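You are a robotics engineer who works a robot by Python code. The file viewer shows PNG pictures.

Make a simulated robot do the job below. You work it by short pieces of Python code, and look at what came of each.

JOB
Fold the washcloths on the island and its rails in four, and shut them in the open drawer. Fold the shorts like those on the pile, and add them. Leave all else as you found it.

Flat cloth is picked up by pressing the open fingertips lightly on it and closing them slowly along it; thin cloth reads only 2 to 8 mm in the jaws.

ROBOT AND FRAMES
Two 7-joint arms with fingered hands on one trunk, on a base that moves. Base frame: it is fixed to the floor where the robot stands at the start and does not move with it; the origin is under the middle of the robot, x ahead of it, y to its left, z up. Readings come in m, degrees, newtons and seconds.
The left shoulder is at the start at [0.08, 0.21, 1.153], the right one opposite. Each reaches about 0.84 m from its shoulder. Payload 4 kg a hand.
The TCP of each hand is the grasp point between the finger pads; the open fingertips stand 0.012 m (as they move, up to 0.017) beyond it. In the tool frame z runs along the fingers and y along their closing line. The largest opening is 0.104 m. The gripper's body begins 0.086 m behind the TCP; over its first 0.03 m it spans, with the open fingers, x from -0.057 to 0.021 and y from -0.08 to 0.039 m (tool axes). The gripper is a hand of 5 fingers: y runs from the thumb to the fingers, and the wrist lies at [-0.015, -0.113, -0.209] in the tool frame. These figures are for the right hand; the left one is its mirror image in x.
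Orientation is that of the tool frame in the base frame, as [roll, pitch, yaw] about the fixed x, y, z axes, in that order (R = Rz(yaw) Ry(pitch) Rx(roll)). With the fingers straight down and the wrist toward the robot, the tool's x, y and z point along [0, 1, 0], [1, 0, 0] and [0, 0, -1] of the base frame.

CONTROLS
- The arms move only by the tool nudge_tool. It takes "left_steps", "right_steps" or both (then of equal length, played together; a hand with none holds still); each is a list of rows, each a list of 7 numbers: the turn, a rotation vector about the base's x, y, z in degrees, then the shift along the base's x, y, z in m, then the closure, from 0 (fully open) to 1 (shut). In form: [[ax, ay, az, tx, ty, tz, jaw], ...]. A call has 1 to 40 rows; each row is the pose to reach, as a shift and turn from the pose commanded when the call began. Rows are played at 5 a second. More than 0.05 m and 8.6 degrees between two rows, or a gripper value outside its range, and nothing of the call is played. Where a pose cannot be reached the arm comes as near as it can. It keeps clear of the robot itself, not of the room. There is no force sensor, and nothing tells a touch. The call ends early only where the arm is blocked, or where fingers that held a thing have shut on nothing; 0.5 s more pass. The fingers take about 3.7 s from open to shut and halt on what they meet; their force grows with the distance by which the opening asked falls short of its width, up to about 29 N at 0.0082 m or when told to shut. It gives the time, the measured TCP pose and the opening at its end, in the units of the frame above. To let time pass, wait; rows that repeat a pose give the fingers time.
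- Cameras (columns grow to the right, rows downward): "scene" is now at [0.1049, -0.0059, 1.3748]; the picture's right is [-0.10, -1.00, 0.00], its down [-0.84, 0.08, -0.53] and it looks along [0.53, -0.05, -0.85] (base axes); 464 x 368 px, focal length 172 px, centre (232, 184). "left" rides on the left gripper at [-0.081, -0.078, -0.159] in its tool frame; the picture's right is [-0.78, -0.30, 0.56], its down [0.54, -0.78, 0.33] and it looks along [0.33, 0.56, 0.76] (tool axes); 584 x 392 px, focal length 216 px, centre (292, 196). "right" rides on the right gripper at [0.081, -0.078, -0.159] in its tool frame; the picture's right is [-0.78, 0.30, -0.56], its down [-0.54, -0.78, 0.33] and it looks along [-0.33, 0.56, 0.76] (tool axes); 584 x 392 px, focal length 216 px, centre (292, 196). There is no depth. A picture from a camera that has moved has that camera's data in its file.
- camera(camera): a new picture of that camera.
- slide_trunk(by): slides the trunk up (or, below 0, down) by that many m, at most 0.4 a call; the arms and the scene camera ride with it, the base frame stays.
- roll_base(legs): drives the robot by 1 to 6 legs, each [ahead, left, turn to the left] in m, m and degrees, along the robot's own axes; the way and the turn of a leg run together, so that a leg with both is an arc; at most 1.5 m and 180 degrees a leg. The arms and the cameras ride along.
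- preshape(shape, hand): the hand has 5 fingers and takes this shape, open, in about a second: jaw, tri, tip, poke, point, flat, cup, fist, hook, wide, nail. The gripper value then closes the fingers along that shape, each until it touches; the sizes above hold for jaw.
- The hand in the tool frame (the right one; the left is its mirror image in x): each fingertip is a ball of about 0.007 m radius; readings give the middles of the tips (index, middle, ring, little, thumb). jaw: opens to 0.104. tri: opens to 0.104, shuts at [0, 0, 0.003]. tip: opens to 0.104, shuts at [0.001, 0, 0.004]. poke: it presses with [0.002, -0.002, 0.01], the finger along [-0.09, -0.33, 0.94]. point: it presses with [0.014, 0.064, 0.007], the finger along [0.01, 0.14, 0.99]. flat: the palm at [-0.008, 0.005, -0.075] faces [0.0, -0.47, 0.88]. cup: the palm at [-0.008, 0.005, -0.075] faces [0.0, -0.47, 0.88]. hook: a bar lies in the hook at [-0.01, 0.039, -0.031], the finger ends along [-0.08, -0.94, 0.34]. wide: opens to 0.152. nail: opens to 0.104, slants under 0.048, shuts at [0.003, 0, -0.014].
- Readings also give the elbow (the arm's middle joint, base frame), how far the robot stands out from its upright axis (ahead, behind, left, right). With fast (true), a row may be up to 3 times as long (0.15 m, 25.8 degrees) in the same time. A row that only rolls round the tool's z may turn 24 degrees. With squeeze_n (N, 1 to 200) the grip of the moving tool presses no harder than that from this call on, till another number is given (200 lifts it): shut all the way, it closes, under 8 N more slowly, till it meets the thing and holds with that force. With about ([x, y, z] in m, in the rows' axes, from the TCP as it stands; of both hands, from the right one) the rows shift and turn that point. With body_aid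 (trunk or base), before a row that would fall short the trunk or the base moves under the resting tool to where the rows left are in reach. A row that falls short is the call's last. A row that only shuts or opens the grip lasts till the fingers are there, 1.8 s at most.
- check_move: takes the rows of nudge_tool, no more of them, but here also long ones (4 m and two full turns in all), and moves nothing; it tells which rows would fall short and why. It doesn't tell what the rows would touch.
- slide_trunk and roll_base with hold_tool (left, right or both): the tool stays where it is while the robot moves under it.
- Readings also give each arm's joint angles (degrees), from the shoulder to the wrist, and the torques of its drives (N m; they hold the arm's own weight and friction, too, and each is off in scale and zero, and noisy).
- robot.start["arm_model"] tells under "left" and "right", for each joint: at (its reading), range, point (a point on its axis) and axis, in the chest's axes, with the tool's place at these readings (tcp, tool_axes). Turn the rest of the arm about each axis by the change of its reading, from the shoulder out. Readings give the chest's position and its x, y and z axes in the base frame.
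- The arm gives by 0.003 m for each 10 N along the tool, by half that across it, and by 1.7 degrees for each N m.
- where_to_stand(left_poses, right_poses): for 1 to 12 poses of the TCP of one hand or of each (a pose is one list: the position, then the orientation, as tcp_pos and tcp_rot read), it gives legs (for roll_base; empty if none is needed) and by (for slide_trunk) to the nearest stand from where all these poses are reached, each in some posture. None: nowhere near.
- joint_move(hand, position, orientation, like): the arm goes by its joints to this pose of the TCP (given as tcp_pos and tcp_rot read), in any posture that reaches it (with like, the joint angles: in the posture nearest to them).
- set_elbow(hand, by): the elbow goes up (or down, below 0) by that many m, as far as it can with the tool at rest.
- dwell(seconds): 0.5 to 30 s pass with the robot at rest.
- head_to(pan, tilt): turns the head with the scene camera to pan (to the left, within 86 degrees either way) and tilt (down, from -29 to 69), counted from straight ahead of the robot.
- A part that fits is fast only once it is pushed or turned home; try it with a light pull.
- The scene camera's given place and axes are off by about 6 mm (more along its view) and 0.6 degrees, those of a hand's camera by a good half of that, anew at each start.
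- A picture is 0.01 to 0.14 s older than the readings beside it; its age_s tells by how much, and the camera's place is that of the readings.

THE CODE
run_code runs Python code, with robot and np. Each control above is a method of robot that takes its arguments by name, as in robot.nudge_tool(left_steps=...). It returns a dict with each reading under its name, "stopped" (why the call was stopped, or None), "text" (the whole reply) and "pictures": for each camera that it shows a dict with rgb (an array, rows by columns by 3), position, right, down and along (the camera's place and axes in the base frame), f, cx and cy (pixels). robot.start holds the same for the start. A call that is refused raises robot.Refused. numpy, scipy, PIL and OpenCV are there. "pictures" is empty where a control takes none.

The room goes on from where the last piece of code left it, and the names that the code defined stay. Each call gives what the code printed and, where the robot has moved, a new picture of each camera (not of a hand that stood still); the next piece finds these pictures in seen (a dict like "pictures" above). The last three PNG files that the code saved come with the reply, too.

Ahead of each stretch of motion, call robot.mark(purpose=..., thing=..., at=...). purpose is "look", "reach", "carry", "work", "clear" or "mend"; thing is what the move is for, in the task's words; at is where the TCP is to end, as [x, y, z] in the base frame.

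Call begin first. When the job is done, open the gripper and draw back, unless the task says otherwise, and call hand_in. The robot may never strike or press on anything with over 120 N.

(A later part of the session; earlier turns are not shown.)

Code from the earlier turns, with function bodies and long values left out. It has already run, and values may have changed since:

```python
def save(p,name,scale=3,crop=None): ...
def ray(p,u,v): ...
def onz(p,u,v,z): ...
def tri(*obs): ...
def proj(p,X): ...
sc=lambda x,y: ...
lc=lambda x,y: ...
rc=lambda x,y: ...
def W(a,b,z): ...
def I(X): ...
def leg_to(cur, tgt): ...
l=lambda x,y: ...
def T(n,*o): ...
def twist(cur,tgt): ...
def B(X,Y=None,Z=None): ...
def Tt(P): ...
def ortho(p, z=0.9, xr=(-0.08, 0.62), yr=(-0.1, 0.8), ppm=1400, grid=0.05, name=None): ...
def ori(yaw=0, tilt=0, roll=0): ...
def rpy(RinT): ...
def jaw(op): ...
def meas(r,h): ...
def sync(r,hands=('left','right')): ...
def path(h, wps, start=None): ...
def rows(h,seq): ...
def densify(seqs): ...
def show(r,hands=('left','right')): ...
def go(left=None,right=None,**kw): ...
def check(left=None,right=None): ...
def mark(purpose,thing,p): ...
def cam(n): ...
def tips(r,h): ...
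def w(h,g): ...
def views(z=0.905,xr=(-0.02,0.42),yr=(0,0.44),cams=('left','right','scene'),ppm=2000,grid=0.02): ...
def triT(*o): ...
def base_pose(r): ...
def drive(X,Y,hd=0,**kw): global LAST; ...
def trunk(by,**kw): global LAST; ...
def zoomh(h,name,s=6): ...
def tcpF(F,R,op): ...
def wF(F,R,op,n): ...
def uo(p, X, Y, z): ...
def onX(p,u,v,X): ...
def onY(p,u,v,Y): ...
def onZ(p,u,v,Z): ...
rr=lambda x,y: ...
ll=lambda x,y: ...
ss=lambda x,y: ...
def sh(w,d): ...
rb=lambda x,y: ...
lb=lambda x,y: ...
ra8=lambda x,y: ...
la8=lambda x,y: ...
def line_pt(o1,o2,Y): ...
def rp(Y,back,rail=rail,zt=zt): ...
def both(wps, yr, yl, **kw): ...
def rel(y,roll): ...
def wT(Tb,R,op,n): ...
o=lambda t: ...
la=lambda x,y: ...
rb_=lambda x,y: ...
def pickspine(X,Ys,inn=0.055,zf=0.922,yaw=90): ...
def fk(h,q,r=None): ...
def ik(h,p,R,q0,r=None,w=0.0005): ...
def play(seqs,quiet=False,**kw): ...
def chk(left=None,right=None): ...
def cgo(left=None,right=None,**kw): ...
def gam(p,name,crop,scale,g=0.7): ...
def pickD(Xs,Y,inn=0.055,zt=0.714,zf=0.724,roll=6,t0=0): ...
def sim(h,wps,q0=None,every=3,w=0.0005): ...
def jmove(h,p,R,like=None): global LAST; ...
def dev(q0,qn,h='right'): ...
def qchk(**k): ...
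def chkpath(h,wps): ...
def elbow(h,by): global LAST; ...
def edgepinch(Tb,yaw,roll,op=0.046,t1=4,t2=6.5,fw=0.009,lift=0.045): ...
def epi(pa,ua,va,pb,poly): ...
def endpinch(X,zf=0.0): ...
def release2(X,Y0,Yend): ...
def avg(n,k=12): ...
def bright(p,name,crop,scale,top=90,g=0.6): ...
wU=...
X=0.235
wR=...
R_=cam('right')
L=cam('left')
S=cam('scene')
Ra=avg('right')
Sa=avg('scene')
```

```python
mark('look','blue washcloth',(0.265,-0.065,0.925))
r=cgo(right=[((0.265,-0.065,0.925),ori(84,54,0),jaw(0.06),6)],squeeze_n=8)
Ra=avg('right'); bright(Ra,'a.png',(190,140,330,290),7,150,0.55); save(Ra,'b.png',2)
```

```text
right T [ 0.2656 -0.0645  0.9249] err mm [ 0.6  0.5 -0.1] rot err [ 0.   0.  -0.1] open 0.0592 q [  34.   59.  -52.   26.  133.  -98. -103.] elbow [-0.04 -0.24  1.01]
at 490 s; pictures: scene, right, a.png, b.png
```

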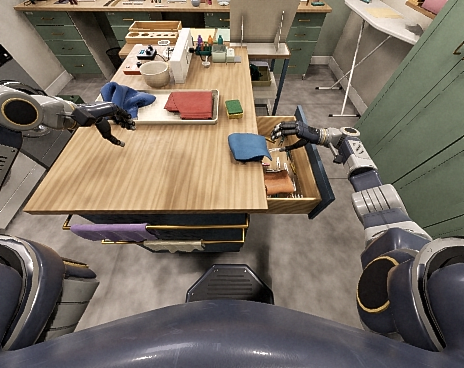

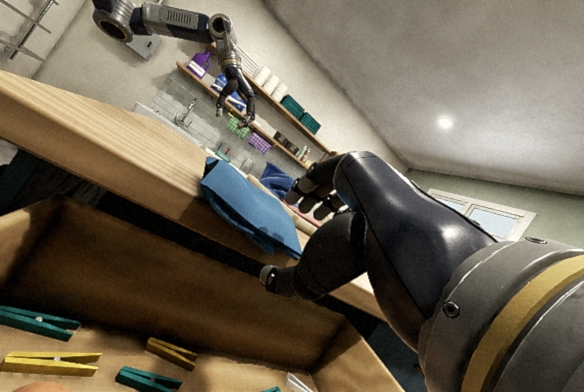

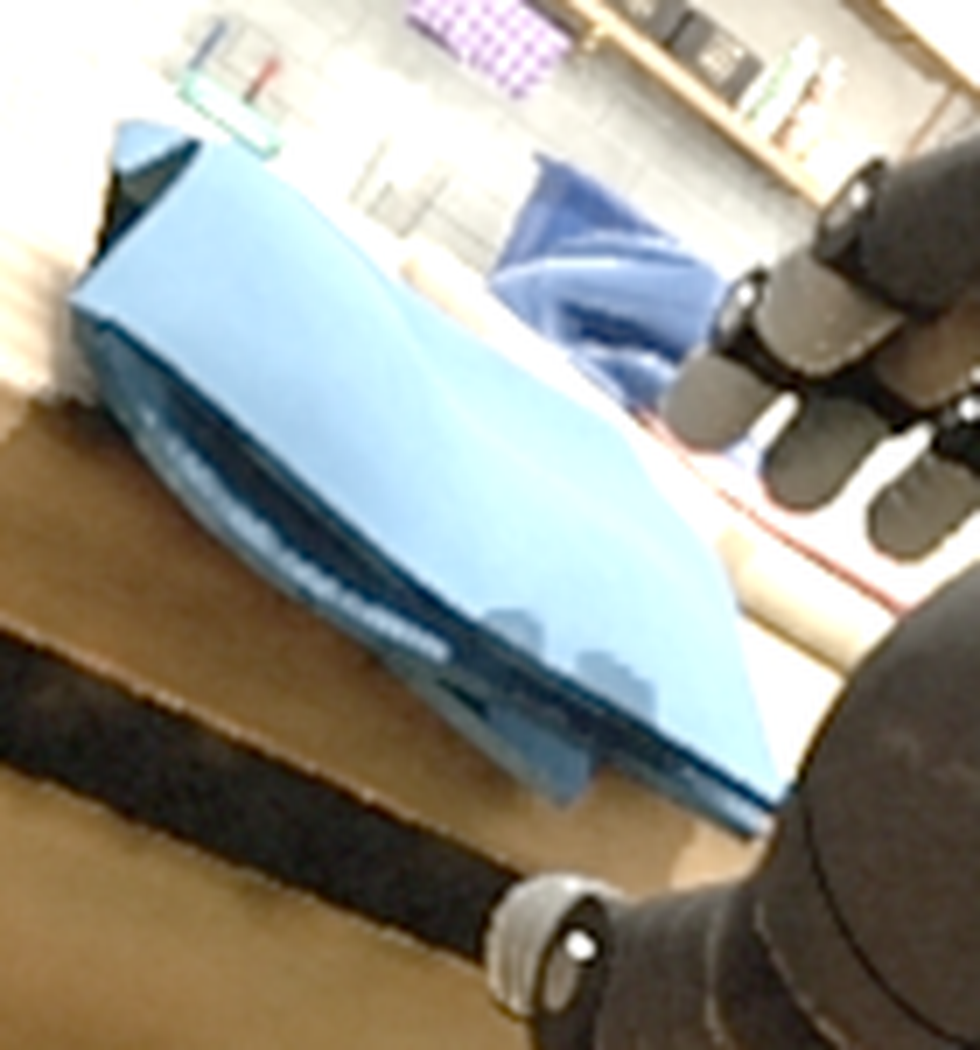

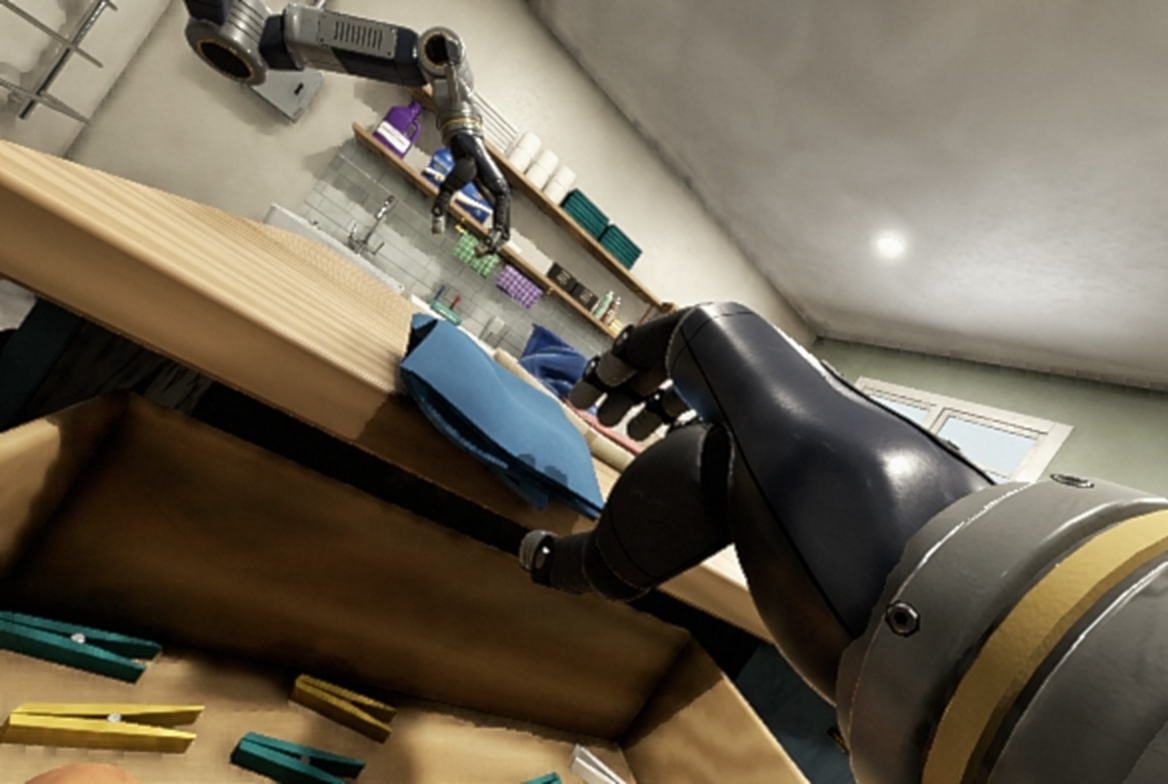

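```python
X=0.238; R5=ori(90,48,0)
mark('mend','blue washcloth',(X,0.13,1.03))
w3=wT((X,-0.007,0.9055),R5,0.008,3)
app=[wT((X,-0.045,0.886),R5,0.06,4),wT((X,-0.009,0.884),R5,0.058,4)]
cl=[wT((X,-0.007,0.894),R5,0.032,5),wT((X,-0.007,0.900),R5,0.018,3),w3,(w3[0]+[0,0,0.001],R5,1,2),(None,None,1,1),((X,0.02,0.965),ori(90,40,0),1,5),((X,0.07,1.012),ori(90,30,0),1,5),((X,0.13,1.03),ori(90,22,0),1,5)]
r=cgo(right=app+cl,squeeze_n=10)
Ra=avg('right',4); gam(Ra,'a.png',(100,130,400,392),3.5,0.55); ortho(Ra,0.908,(0.12,0.36),(-0.08,0.20),3000,0.02,'b.png'); ortho(cam('scene'),0.908,(0.12,0.36),(-0.08,0.20),3000,0.02,'c.png')
```

```text
right T [0.2374 0.131  1.0302] err mm [-0.6  1.   0.2] rot err [0.2 0.2 0.2] open 0.0182 q [ 24.  77. -67.  64. 118. -70. -59.] elbow [ 0.02 -0.23  1.1 ]
at 499 s; pictures: scene, right, a.png, b.png, c.png
```

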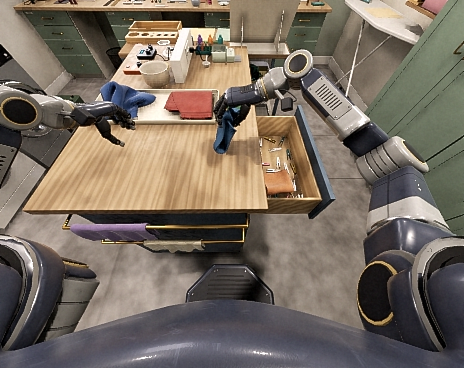

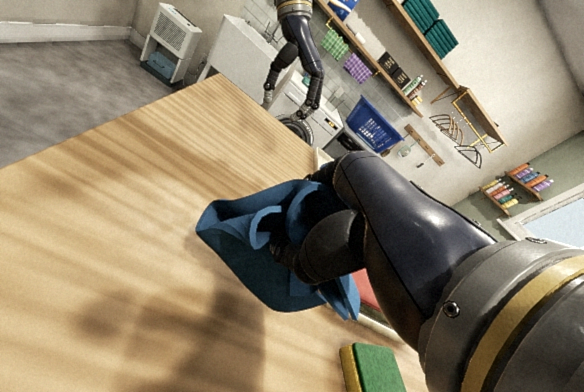

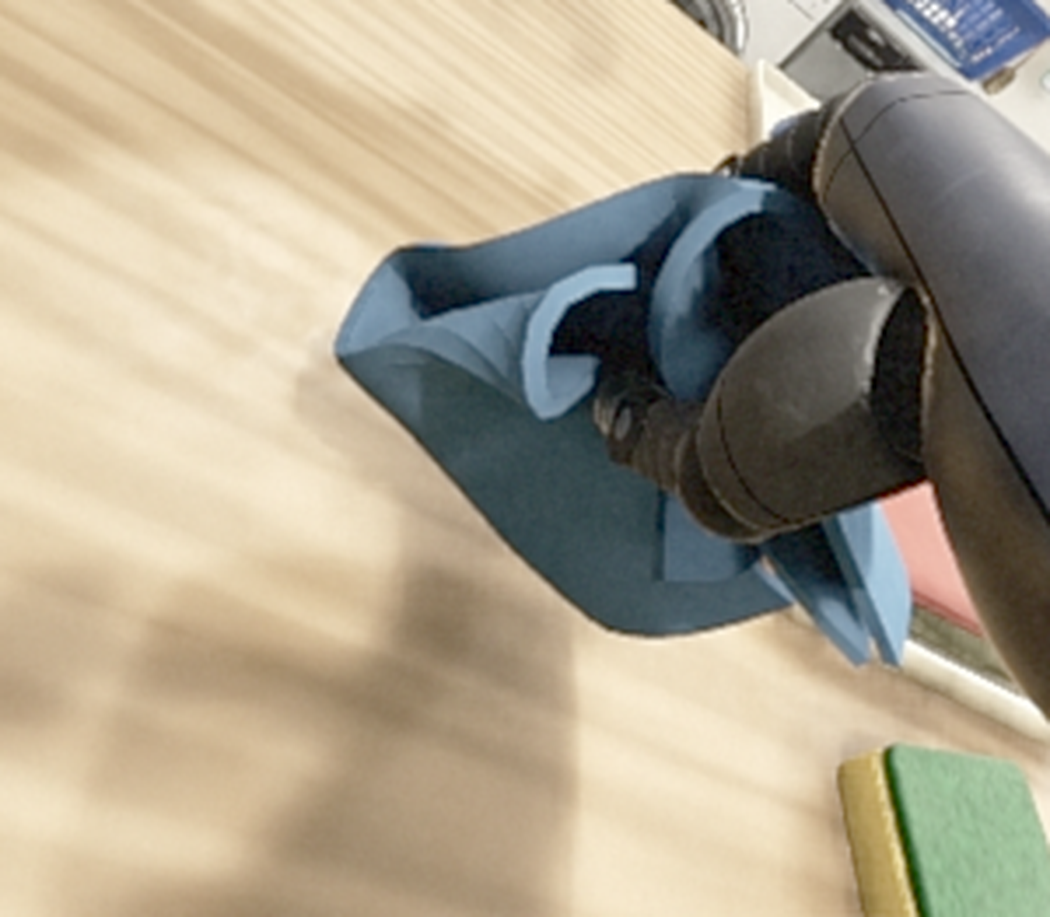

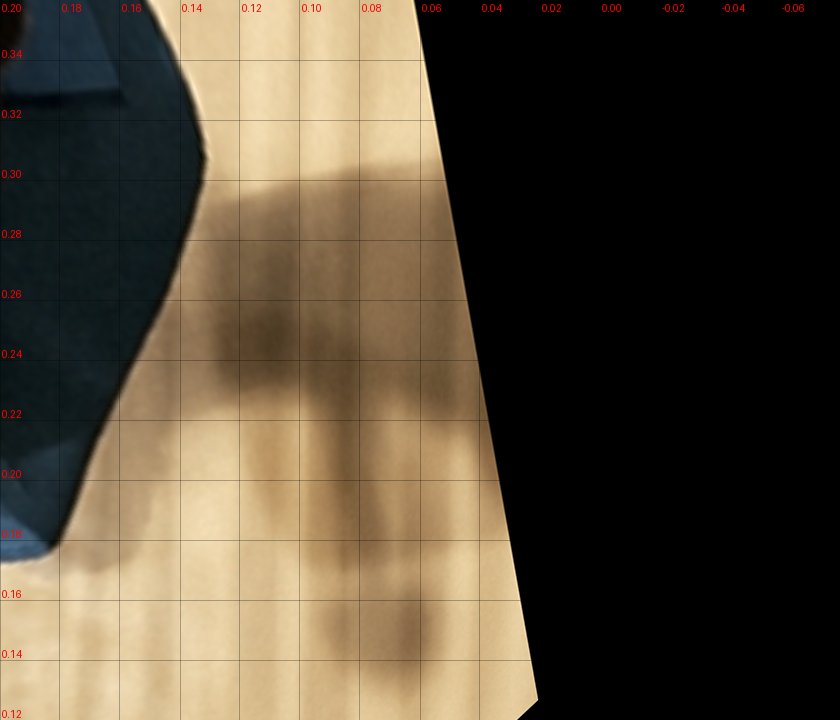

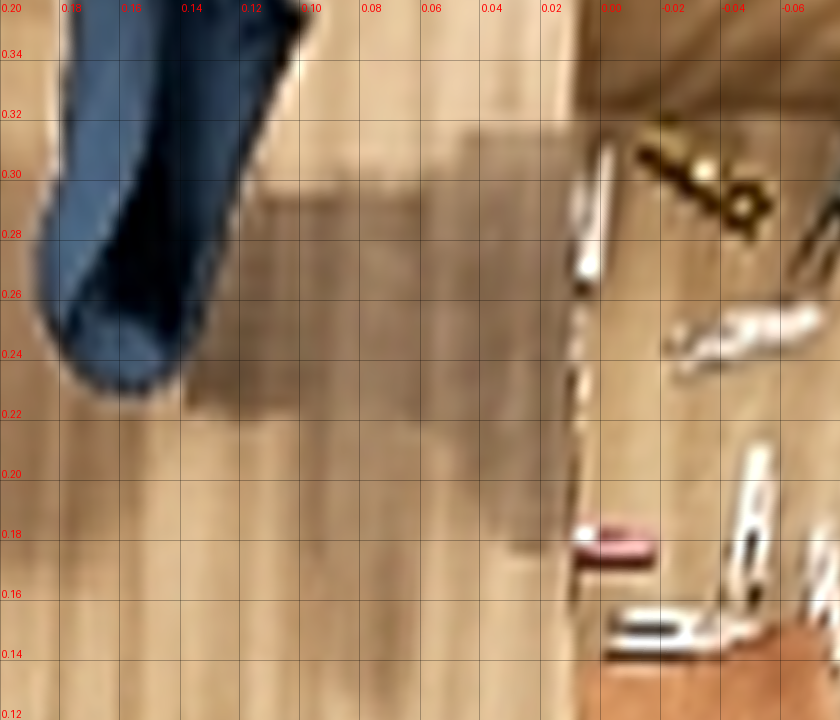

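```python
Ra=avg('right',16); bright(Ra,'a.png',(190,160,380,330),6,130,0.6)
Sa=avg('scene',12); bright(Sa,'b.png',(200,90,265,165),14,150,0.55)
save(avg('left',4),'c.png',2)
```

```text
at 499 s; pictures: a.png, b.png, c.png
```

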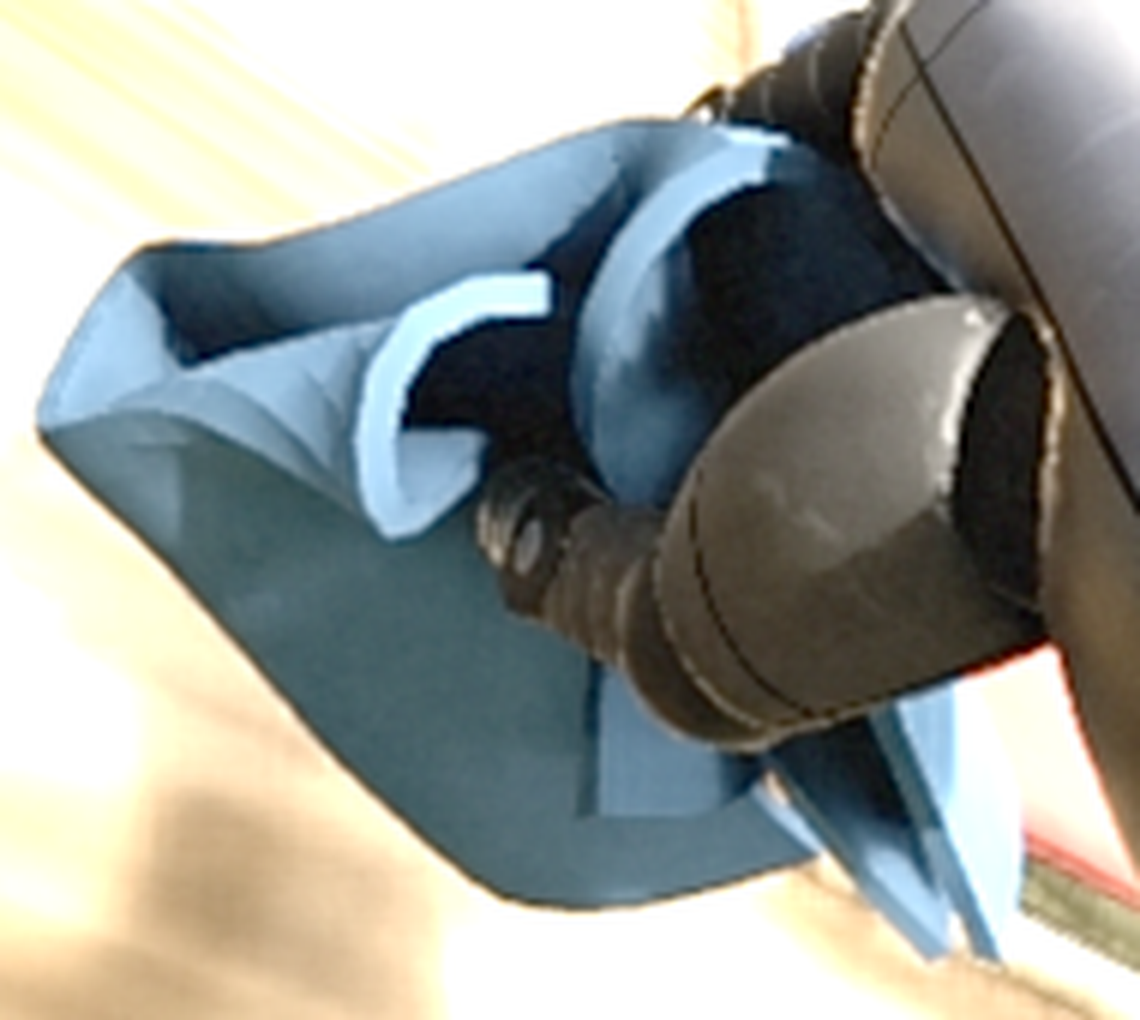

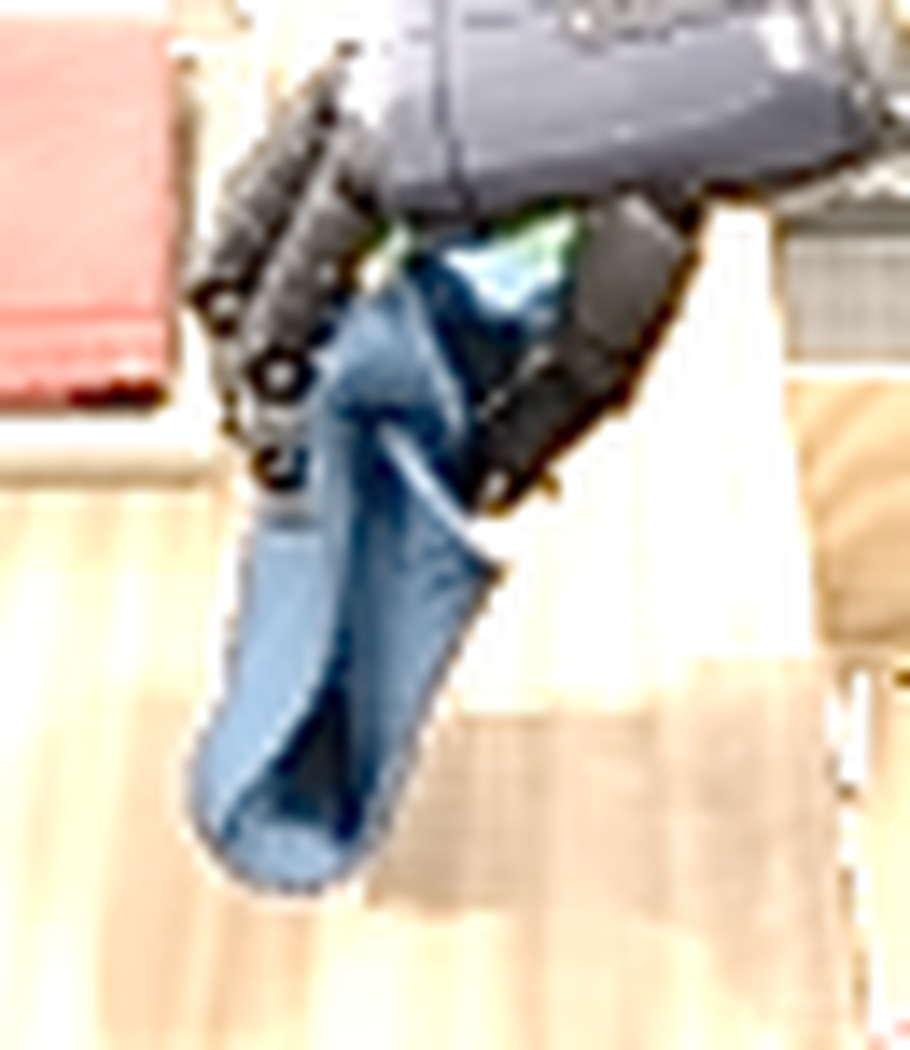

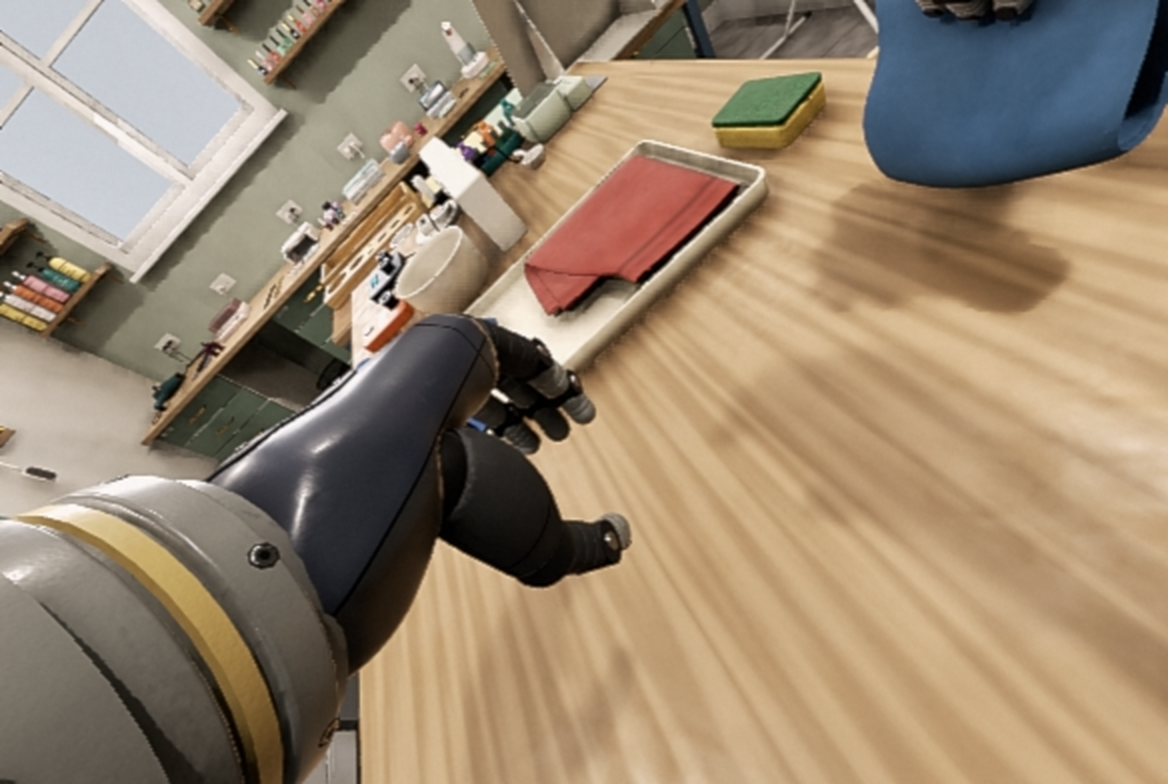

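```python
X=0.238
mark('mend','blue washcloth',(X,0.018,0.925))
wR=[((X,0.11,1.0),ori(90,30,0),1,3),((X,0.06,0.965),ori(90,40,0),1,5),((X,0.02,0.926),ori(90,46,0),1,5),wT((X,-0.002,0.9105),ori(90,46,0),0.034,4),wT((X,-0.016,0.897),ori(90,46,0),0.05,3),wT((X,-0.02,0.886),ori(90,46,0),0.06,2)]
r=cgo(right=wR,squeeze_n=10)
Ra=avg('right',8); bright(Ra,'a.png',(190,140,380,330),5.5,150,0.6); ortho(cam('scene'),0.912,(0.12,0.36),(-0.08,0.20),3000,0.02,'c.png')
```

```text
right T [0.2379 0.0041 0.9144] err mm [-0.1  0.5 -0.3] rot err [-0.1 -0.1 -0.1] open 0.058 q [ 35.  56. -58.  44. 128. -88. -96.] elbow [-0.05 -0.24  1.  ]
at 504 s; pictures: scene, right, a.png, c.png
```

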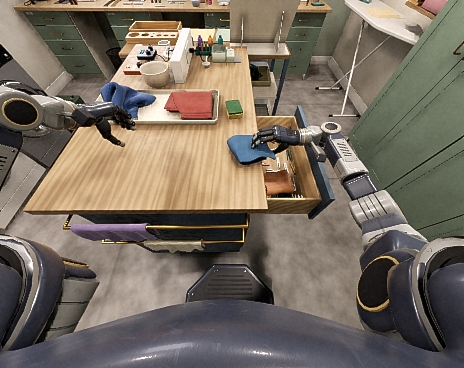

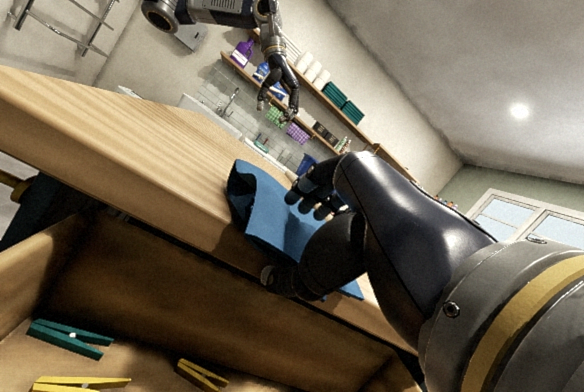

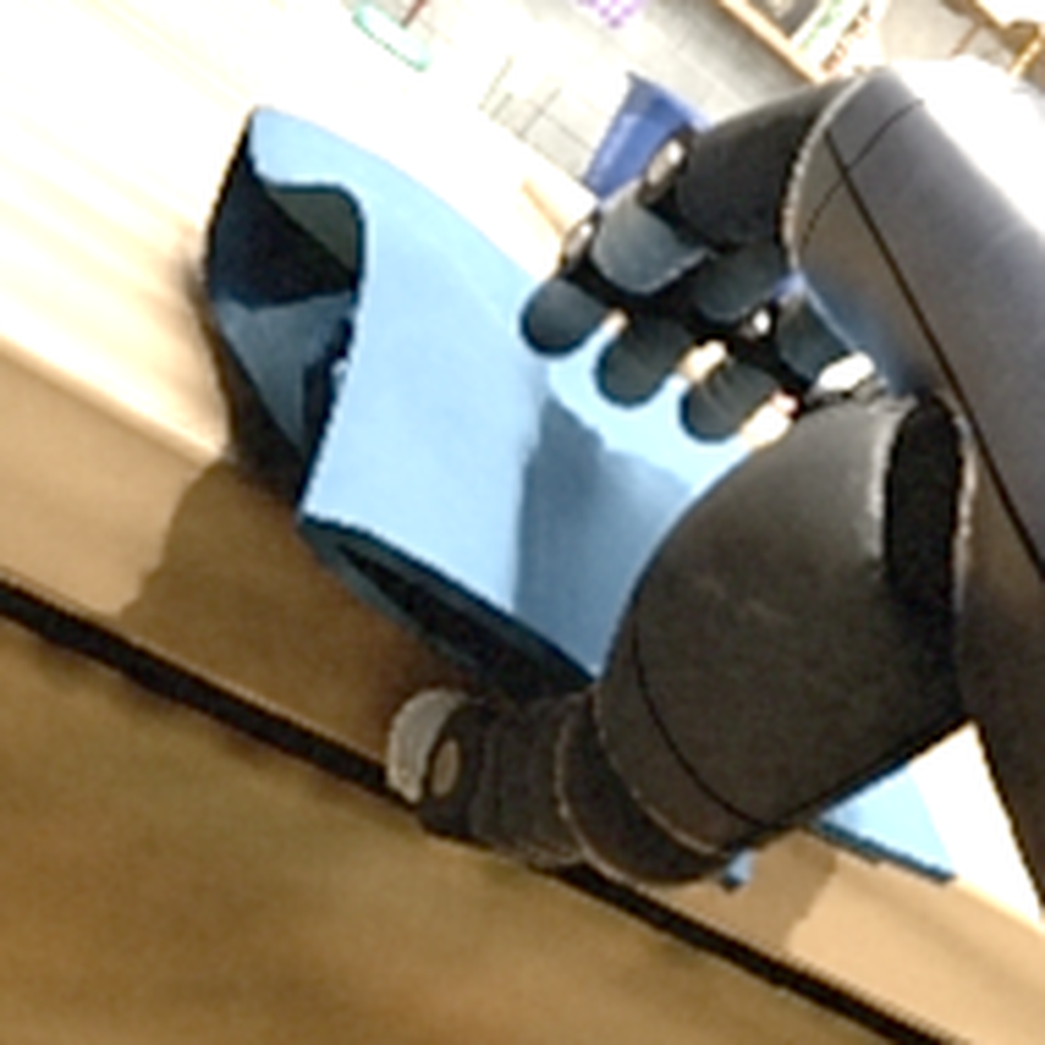

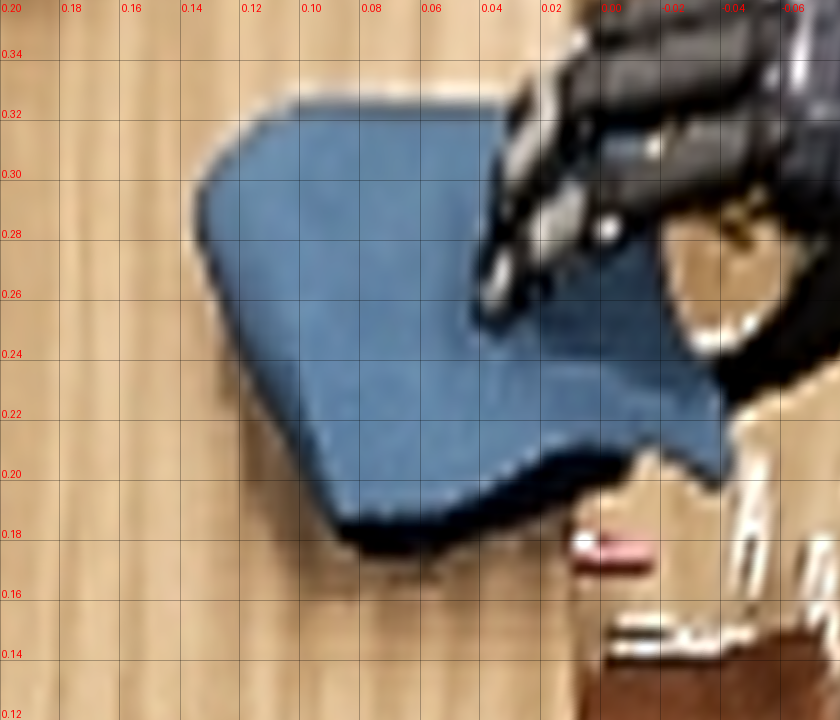

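```python
R5=ori(90,46,0); X=0.24
w3=wT((X,-0.018,0.905),R5,0.008,3)
cl=[wT((X,-0.018,0.896),R5,0.032,5),wT((X,-0.018,0.901),R5,0.018,3),w3,(w3[0]+[0,0,0.001],R5,1,2),(None,None,1,1),((X,0.005,0.965),ori(90,40,0),1,5),((X,0.05,1.015),ori(90,30,0),1,5),((X,0.11,1.04),ori(90,22,0),1,5)]
r=cgo(right=cl,squeeze_n=10)
Ra=avg('right',4); gam(Ra,'a.png',(100,130,400,392),3.5,0.55); gam(avg('scene',4),'c.png',(195,85,295,175),10,0.6)
```

```text
right T [0.2393 0.1109 1.0401] err mm [-0.7  0.9  0.1] rot err [ 0.   0.  -0.1] open 0.014 q [ 26.  78. -66.  64. 118. -73. -59.] elbow [ 0.02 -0.24  1.1 ]
at 511 s; pictures: scene, right, a.png, c.png
```

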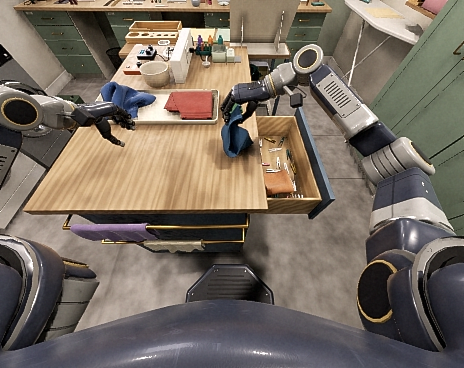

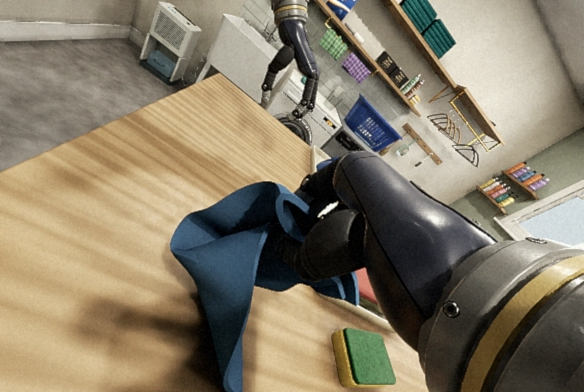

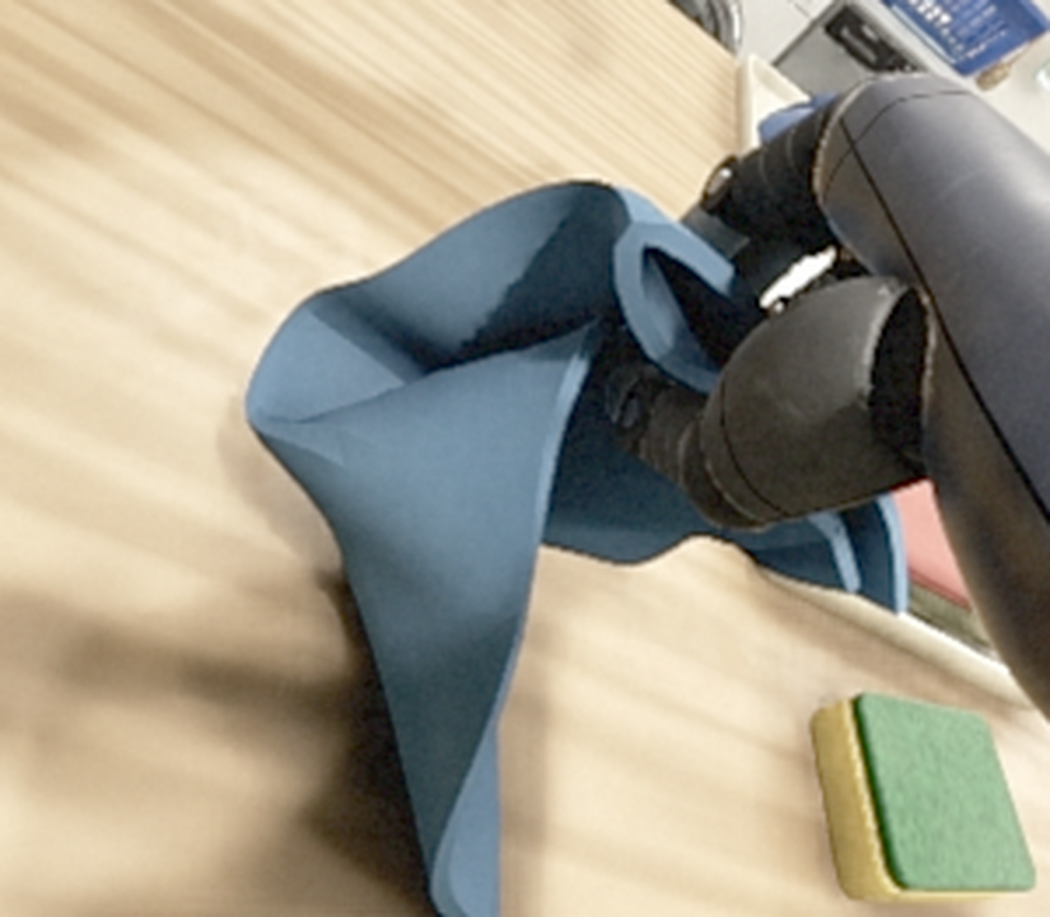

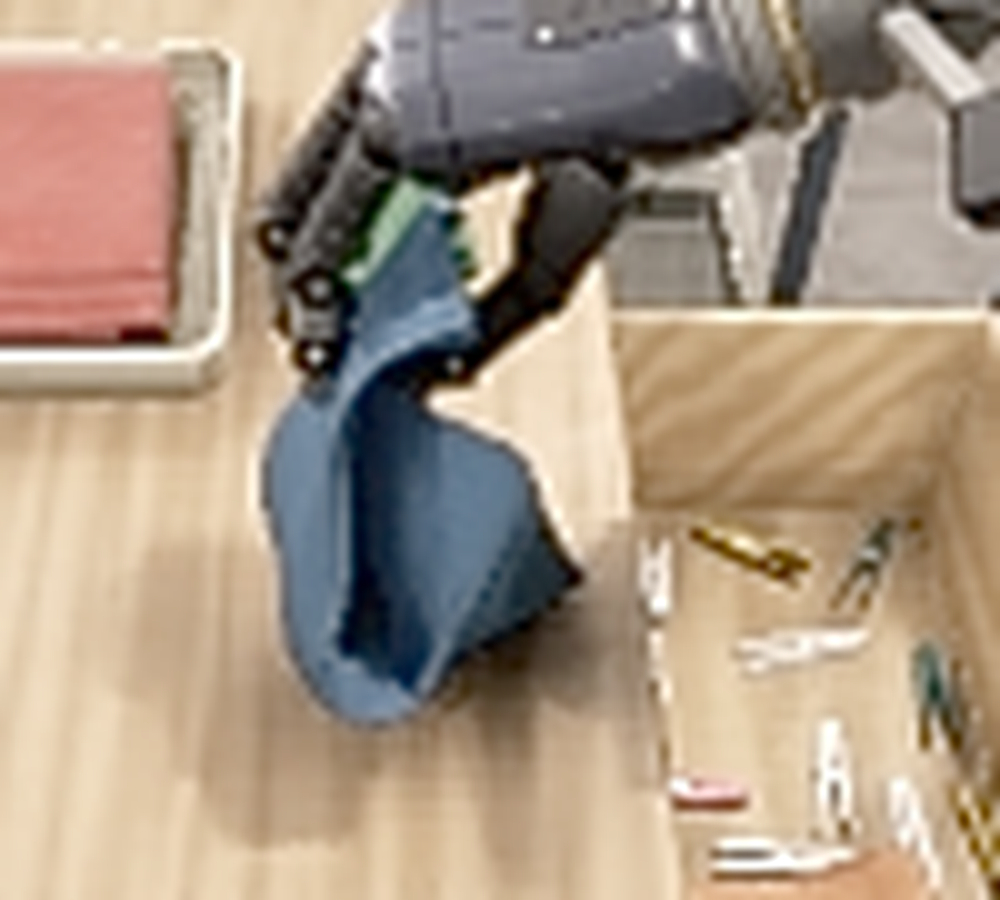

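```python
mark('mend','blue washcloth',(0.22,0.12,1.2))
wR=[((0.235,0.11,1.12),ori(80,28,0),1,5),((0.22,0.12,1.2),ori(65,36,0),1,5)]
wL=[((0.15,0.36,1.02),ori(-32,36,-4),jaw(0.05),10)]
r=cgo(left=wL,right=wR,squeeze_n=10)
R_=avg('right',4);L=avg('left',4);S=avg('scene',4)
gam(R_,'a.png',(100,130,400,392),3.5,0.55); gam(L,'b.png',(250,0,584,280),3.2,0.55); gam(S,'c.png',(170,40,300,170),7.5,0.55)
```

```text
left T [0.1505 0.3598 1.0202] err mm [ 0.5 -0.2  0.2] rot err [-0.   0.1  0.1] open 0.0495 q [ 96.  46. -74. 118.  88. -54. -28.] elbow [-0.27  0.54  0.96]
right T [0.2197 0.12   1.1999] err mm [-0.3  0.  -0.1] rot err [0.2 0.1 0.4] open 0.014 q [ 39.  89. -62.  89. 110. -47. -20.] elbow [-0.02 -0.3   1.16]
at 514 s; pictures: scene, right, left, a.png, b.png, c.png
```

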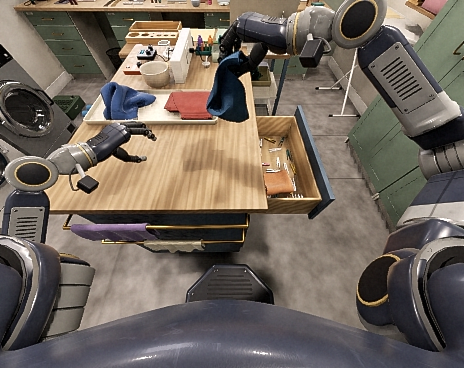

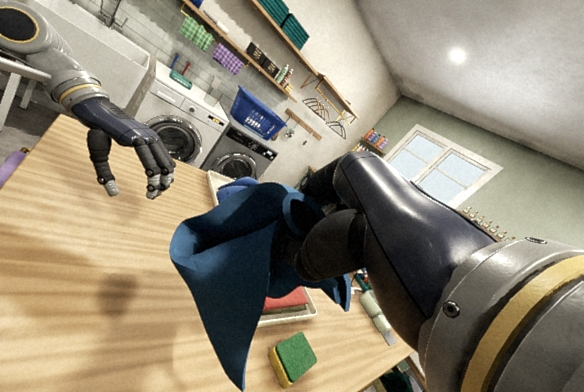

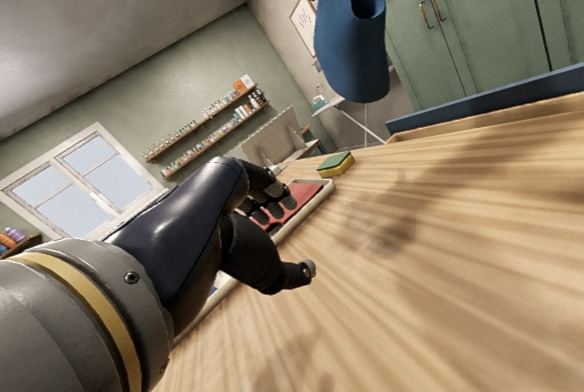

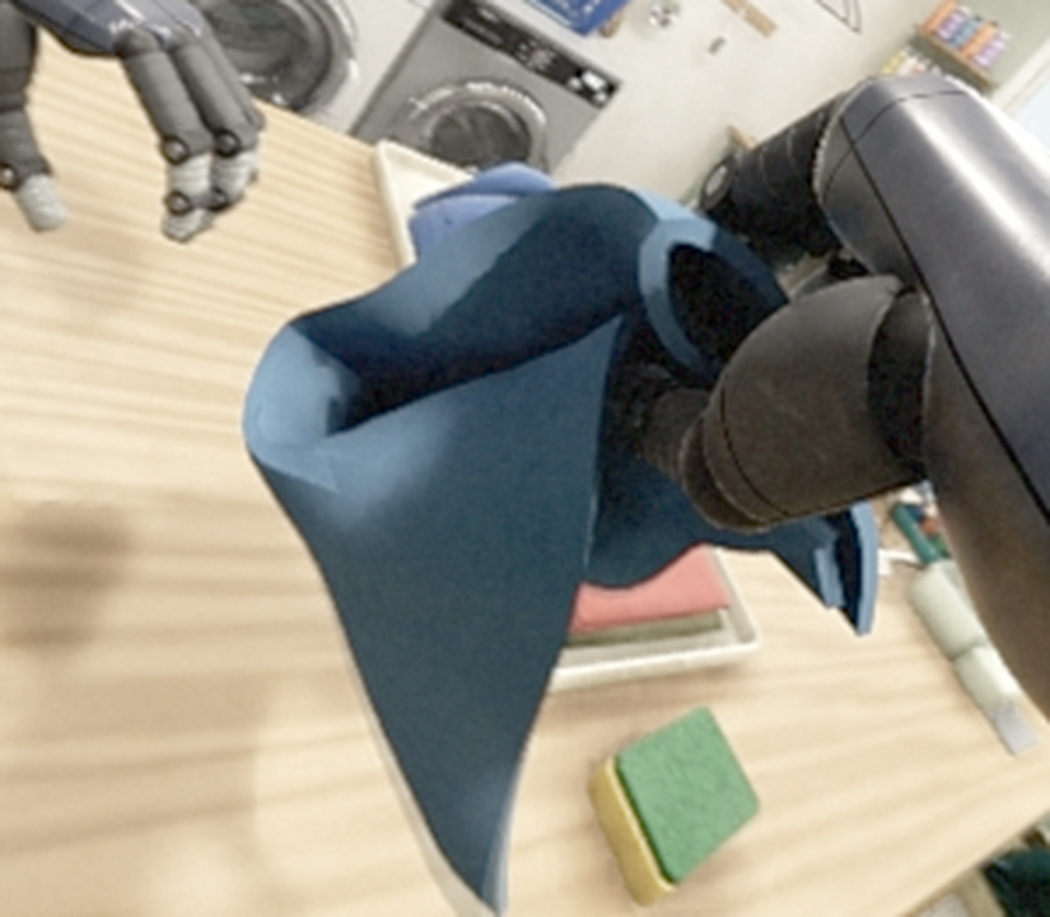

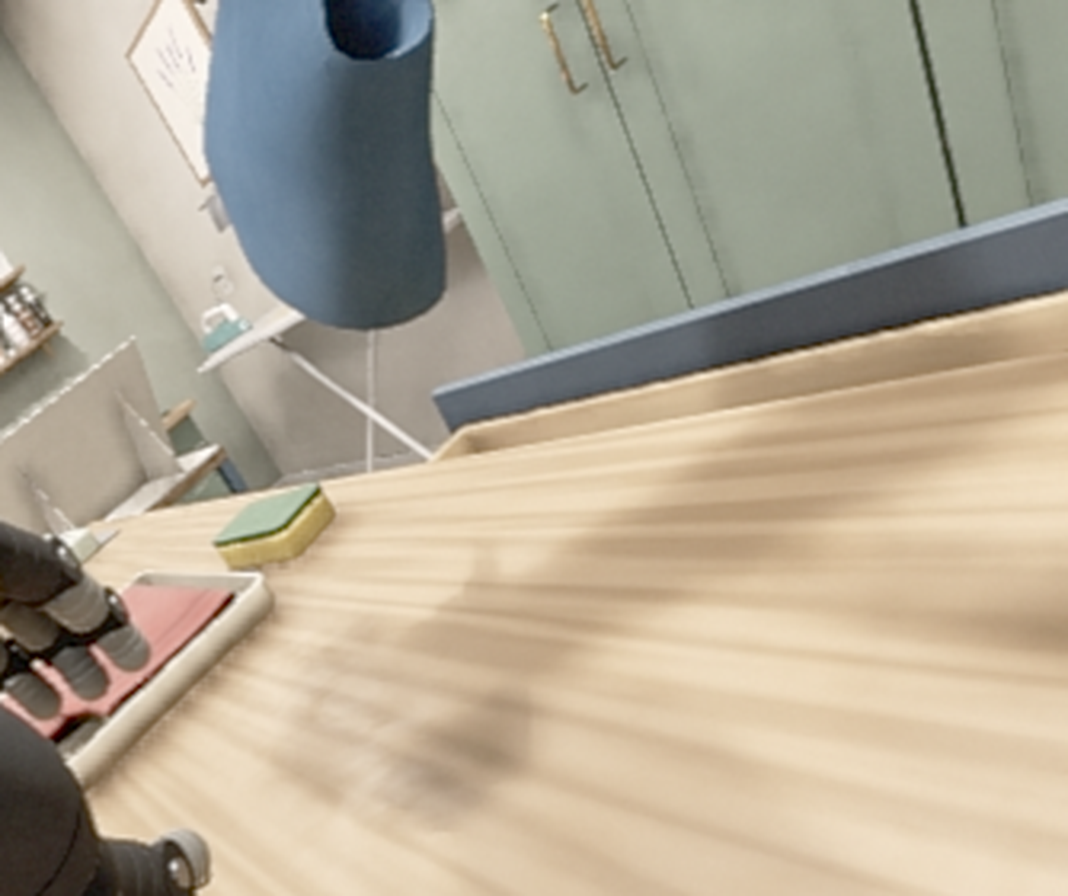

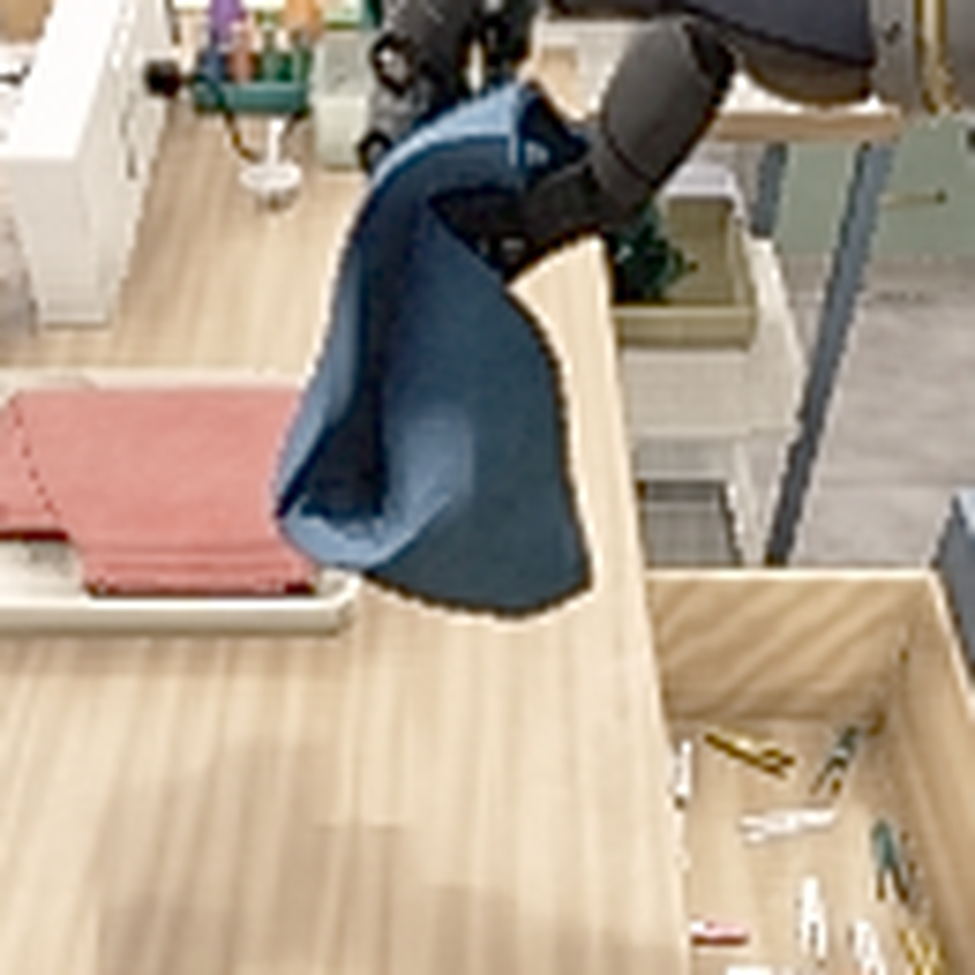

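```python
mark('mend','blue washcloth',(0.33,0.14,0.935))
wR=[((0.17,0.13,1.15),ori(35,34,3),1,6),((0.15,0.14,1.07),ori(12,28,4),1,6),((0.23,0.14,1.0),ori(6,18,3),1,6),((0.325,0.14,0.94),ori(4,2,2),1,7),((0.328,0.14,0.94),ori(4,0,2),jaw(0.05),6),((0.33,0.13,0.995),ori(4,4,2),jaw(0.05),4),((0.20,0.05,1.03),ori(6,10,4),jaw(0.046),7)]
wL=[((0.14,0.40,1.03),ori(-20,20,-4),None,8),((0.14,0.39,1.03),ori(-14,10,-4),None,10),(None,None,None,17),((0.16,0.32,1.03),ori(-10,8,-4),jaw(0.046),7)]
r=cgo(left=wL,right=wR,squeeze_n=10)
views(0.908,(0.04,0.40),(-0.02,0.34),ppm=2400)
```

```text
left T [0.1597 0.3207 1.0296] err mm [-0.3  0.7 -0.4] rot err [-0.   0.   0.1] open 0.0473 q [ 67.  77. -71. 121.  62. -76.  41.] elbow [-0.13  0.6   1.1 ]
right T [0.199  0.0511 1.0297] err mm [-1.   1.1 -0.3] rot err [-0.1  0.2  0.1] open 0.0467 q [ 37.  94. -84. 111.  53. -74.  74.] elbow [-0.01 -0.29  1.2 ]
at 524 s; pictures: scene, right, left, a.png, b.png, c.png
```

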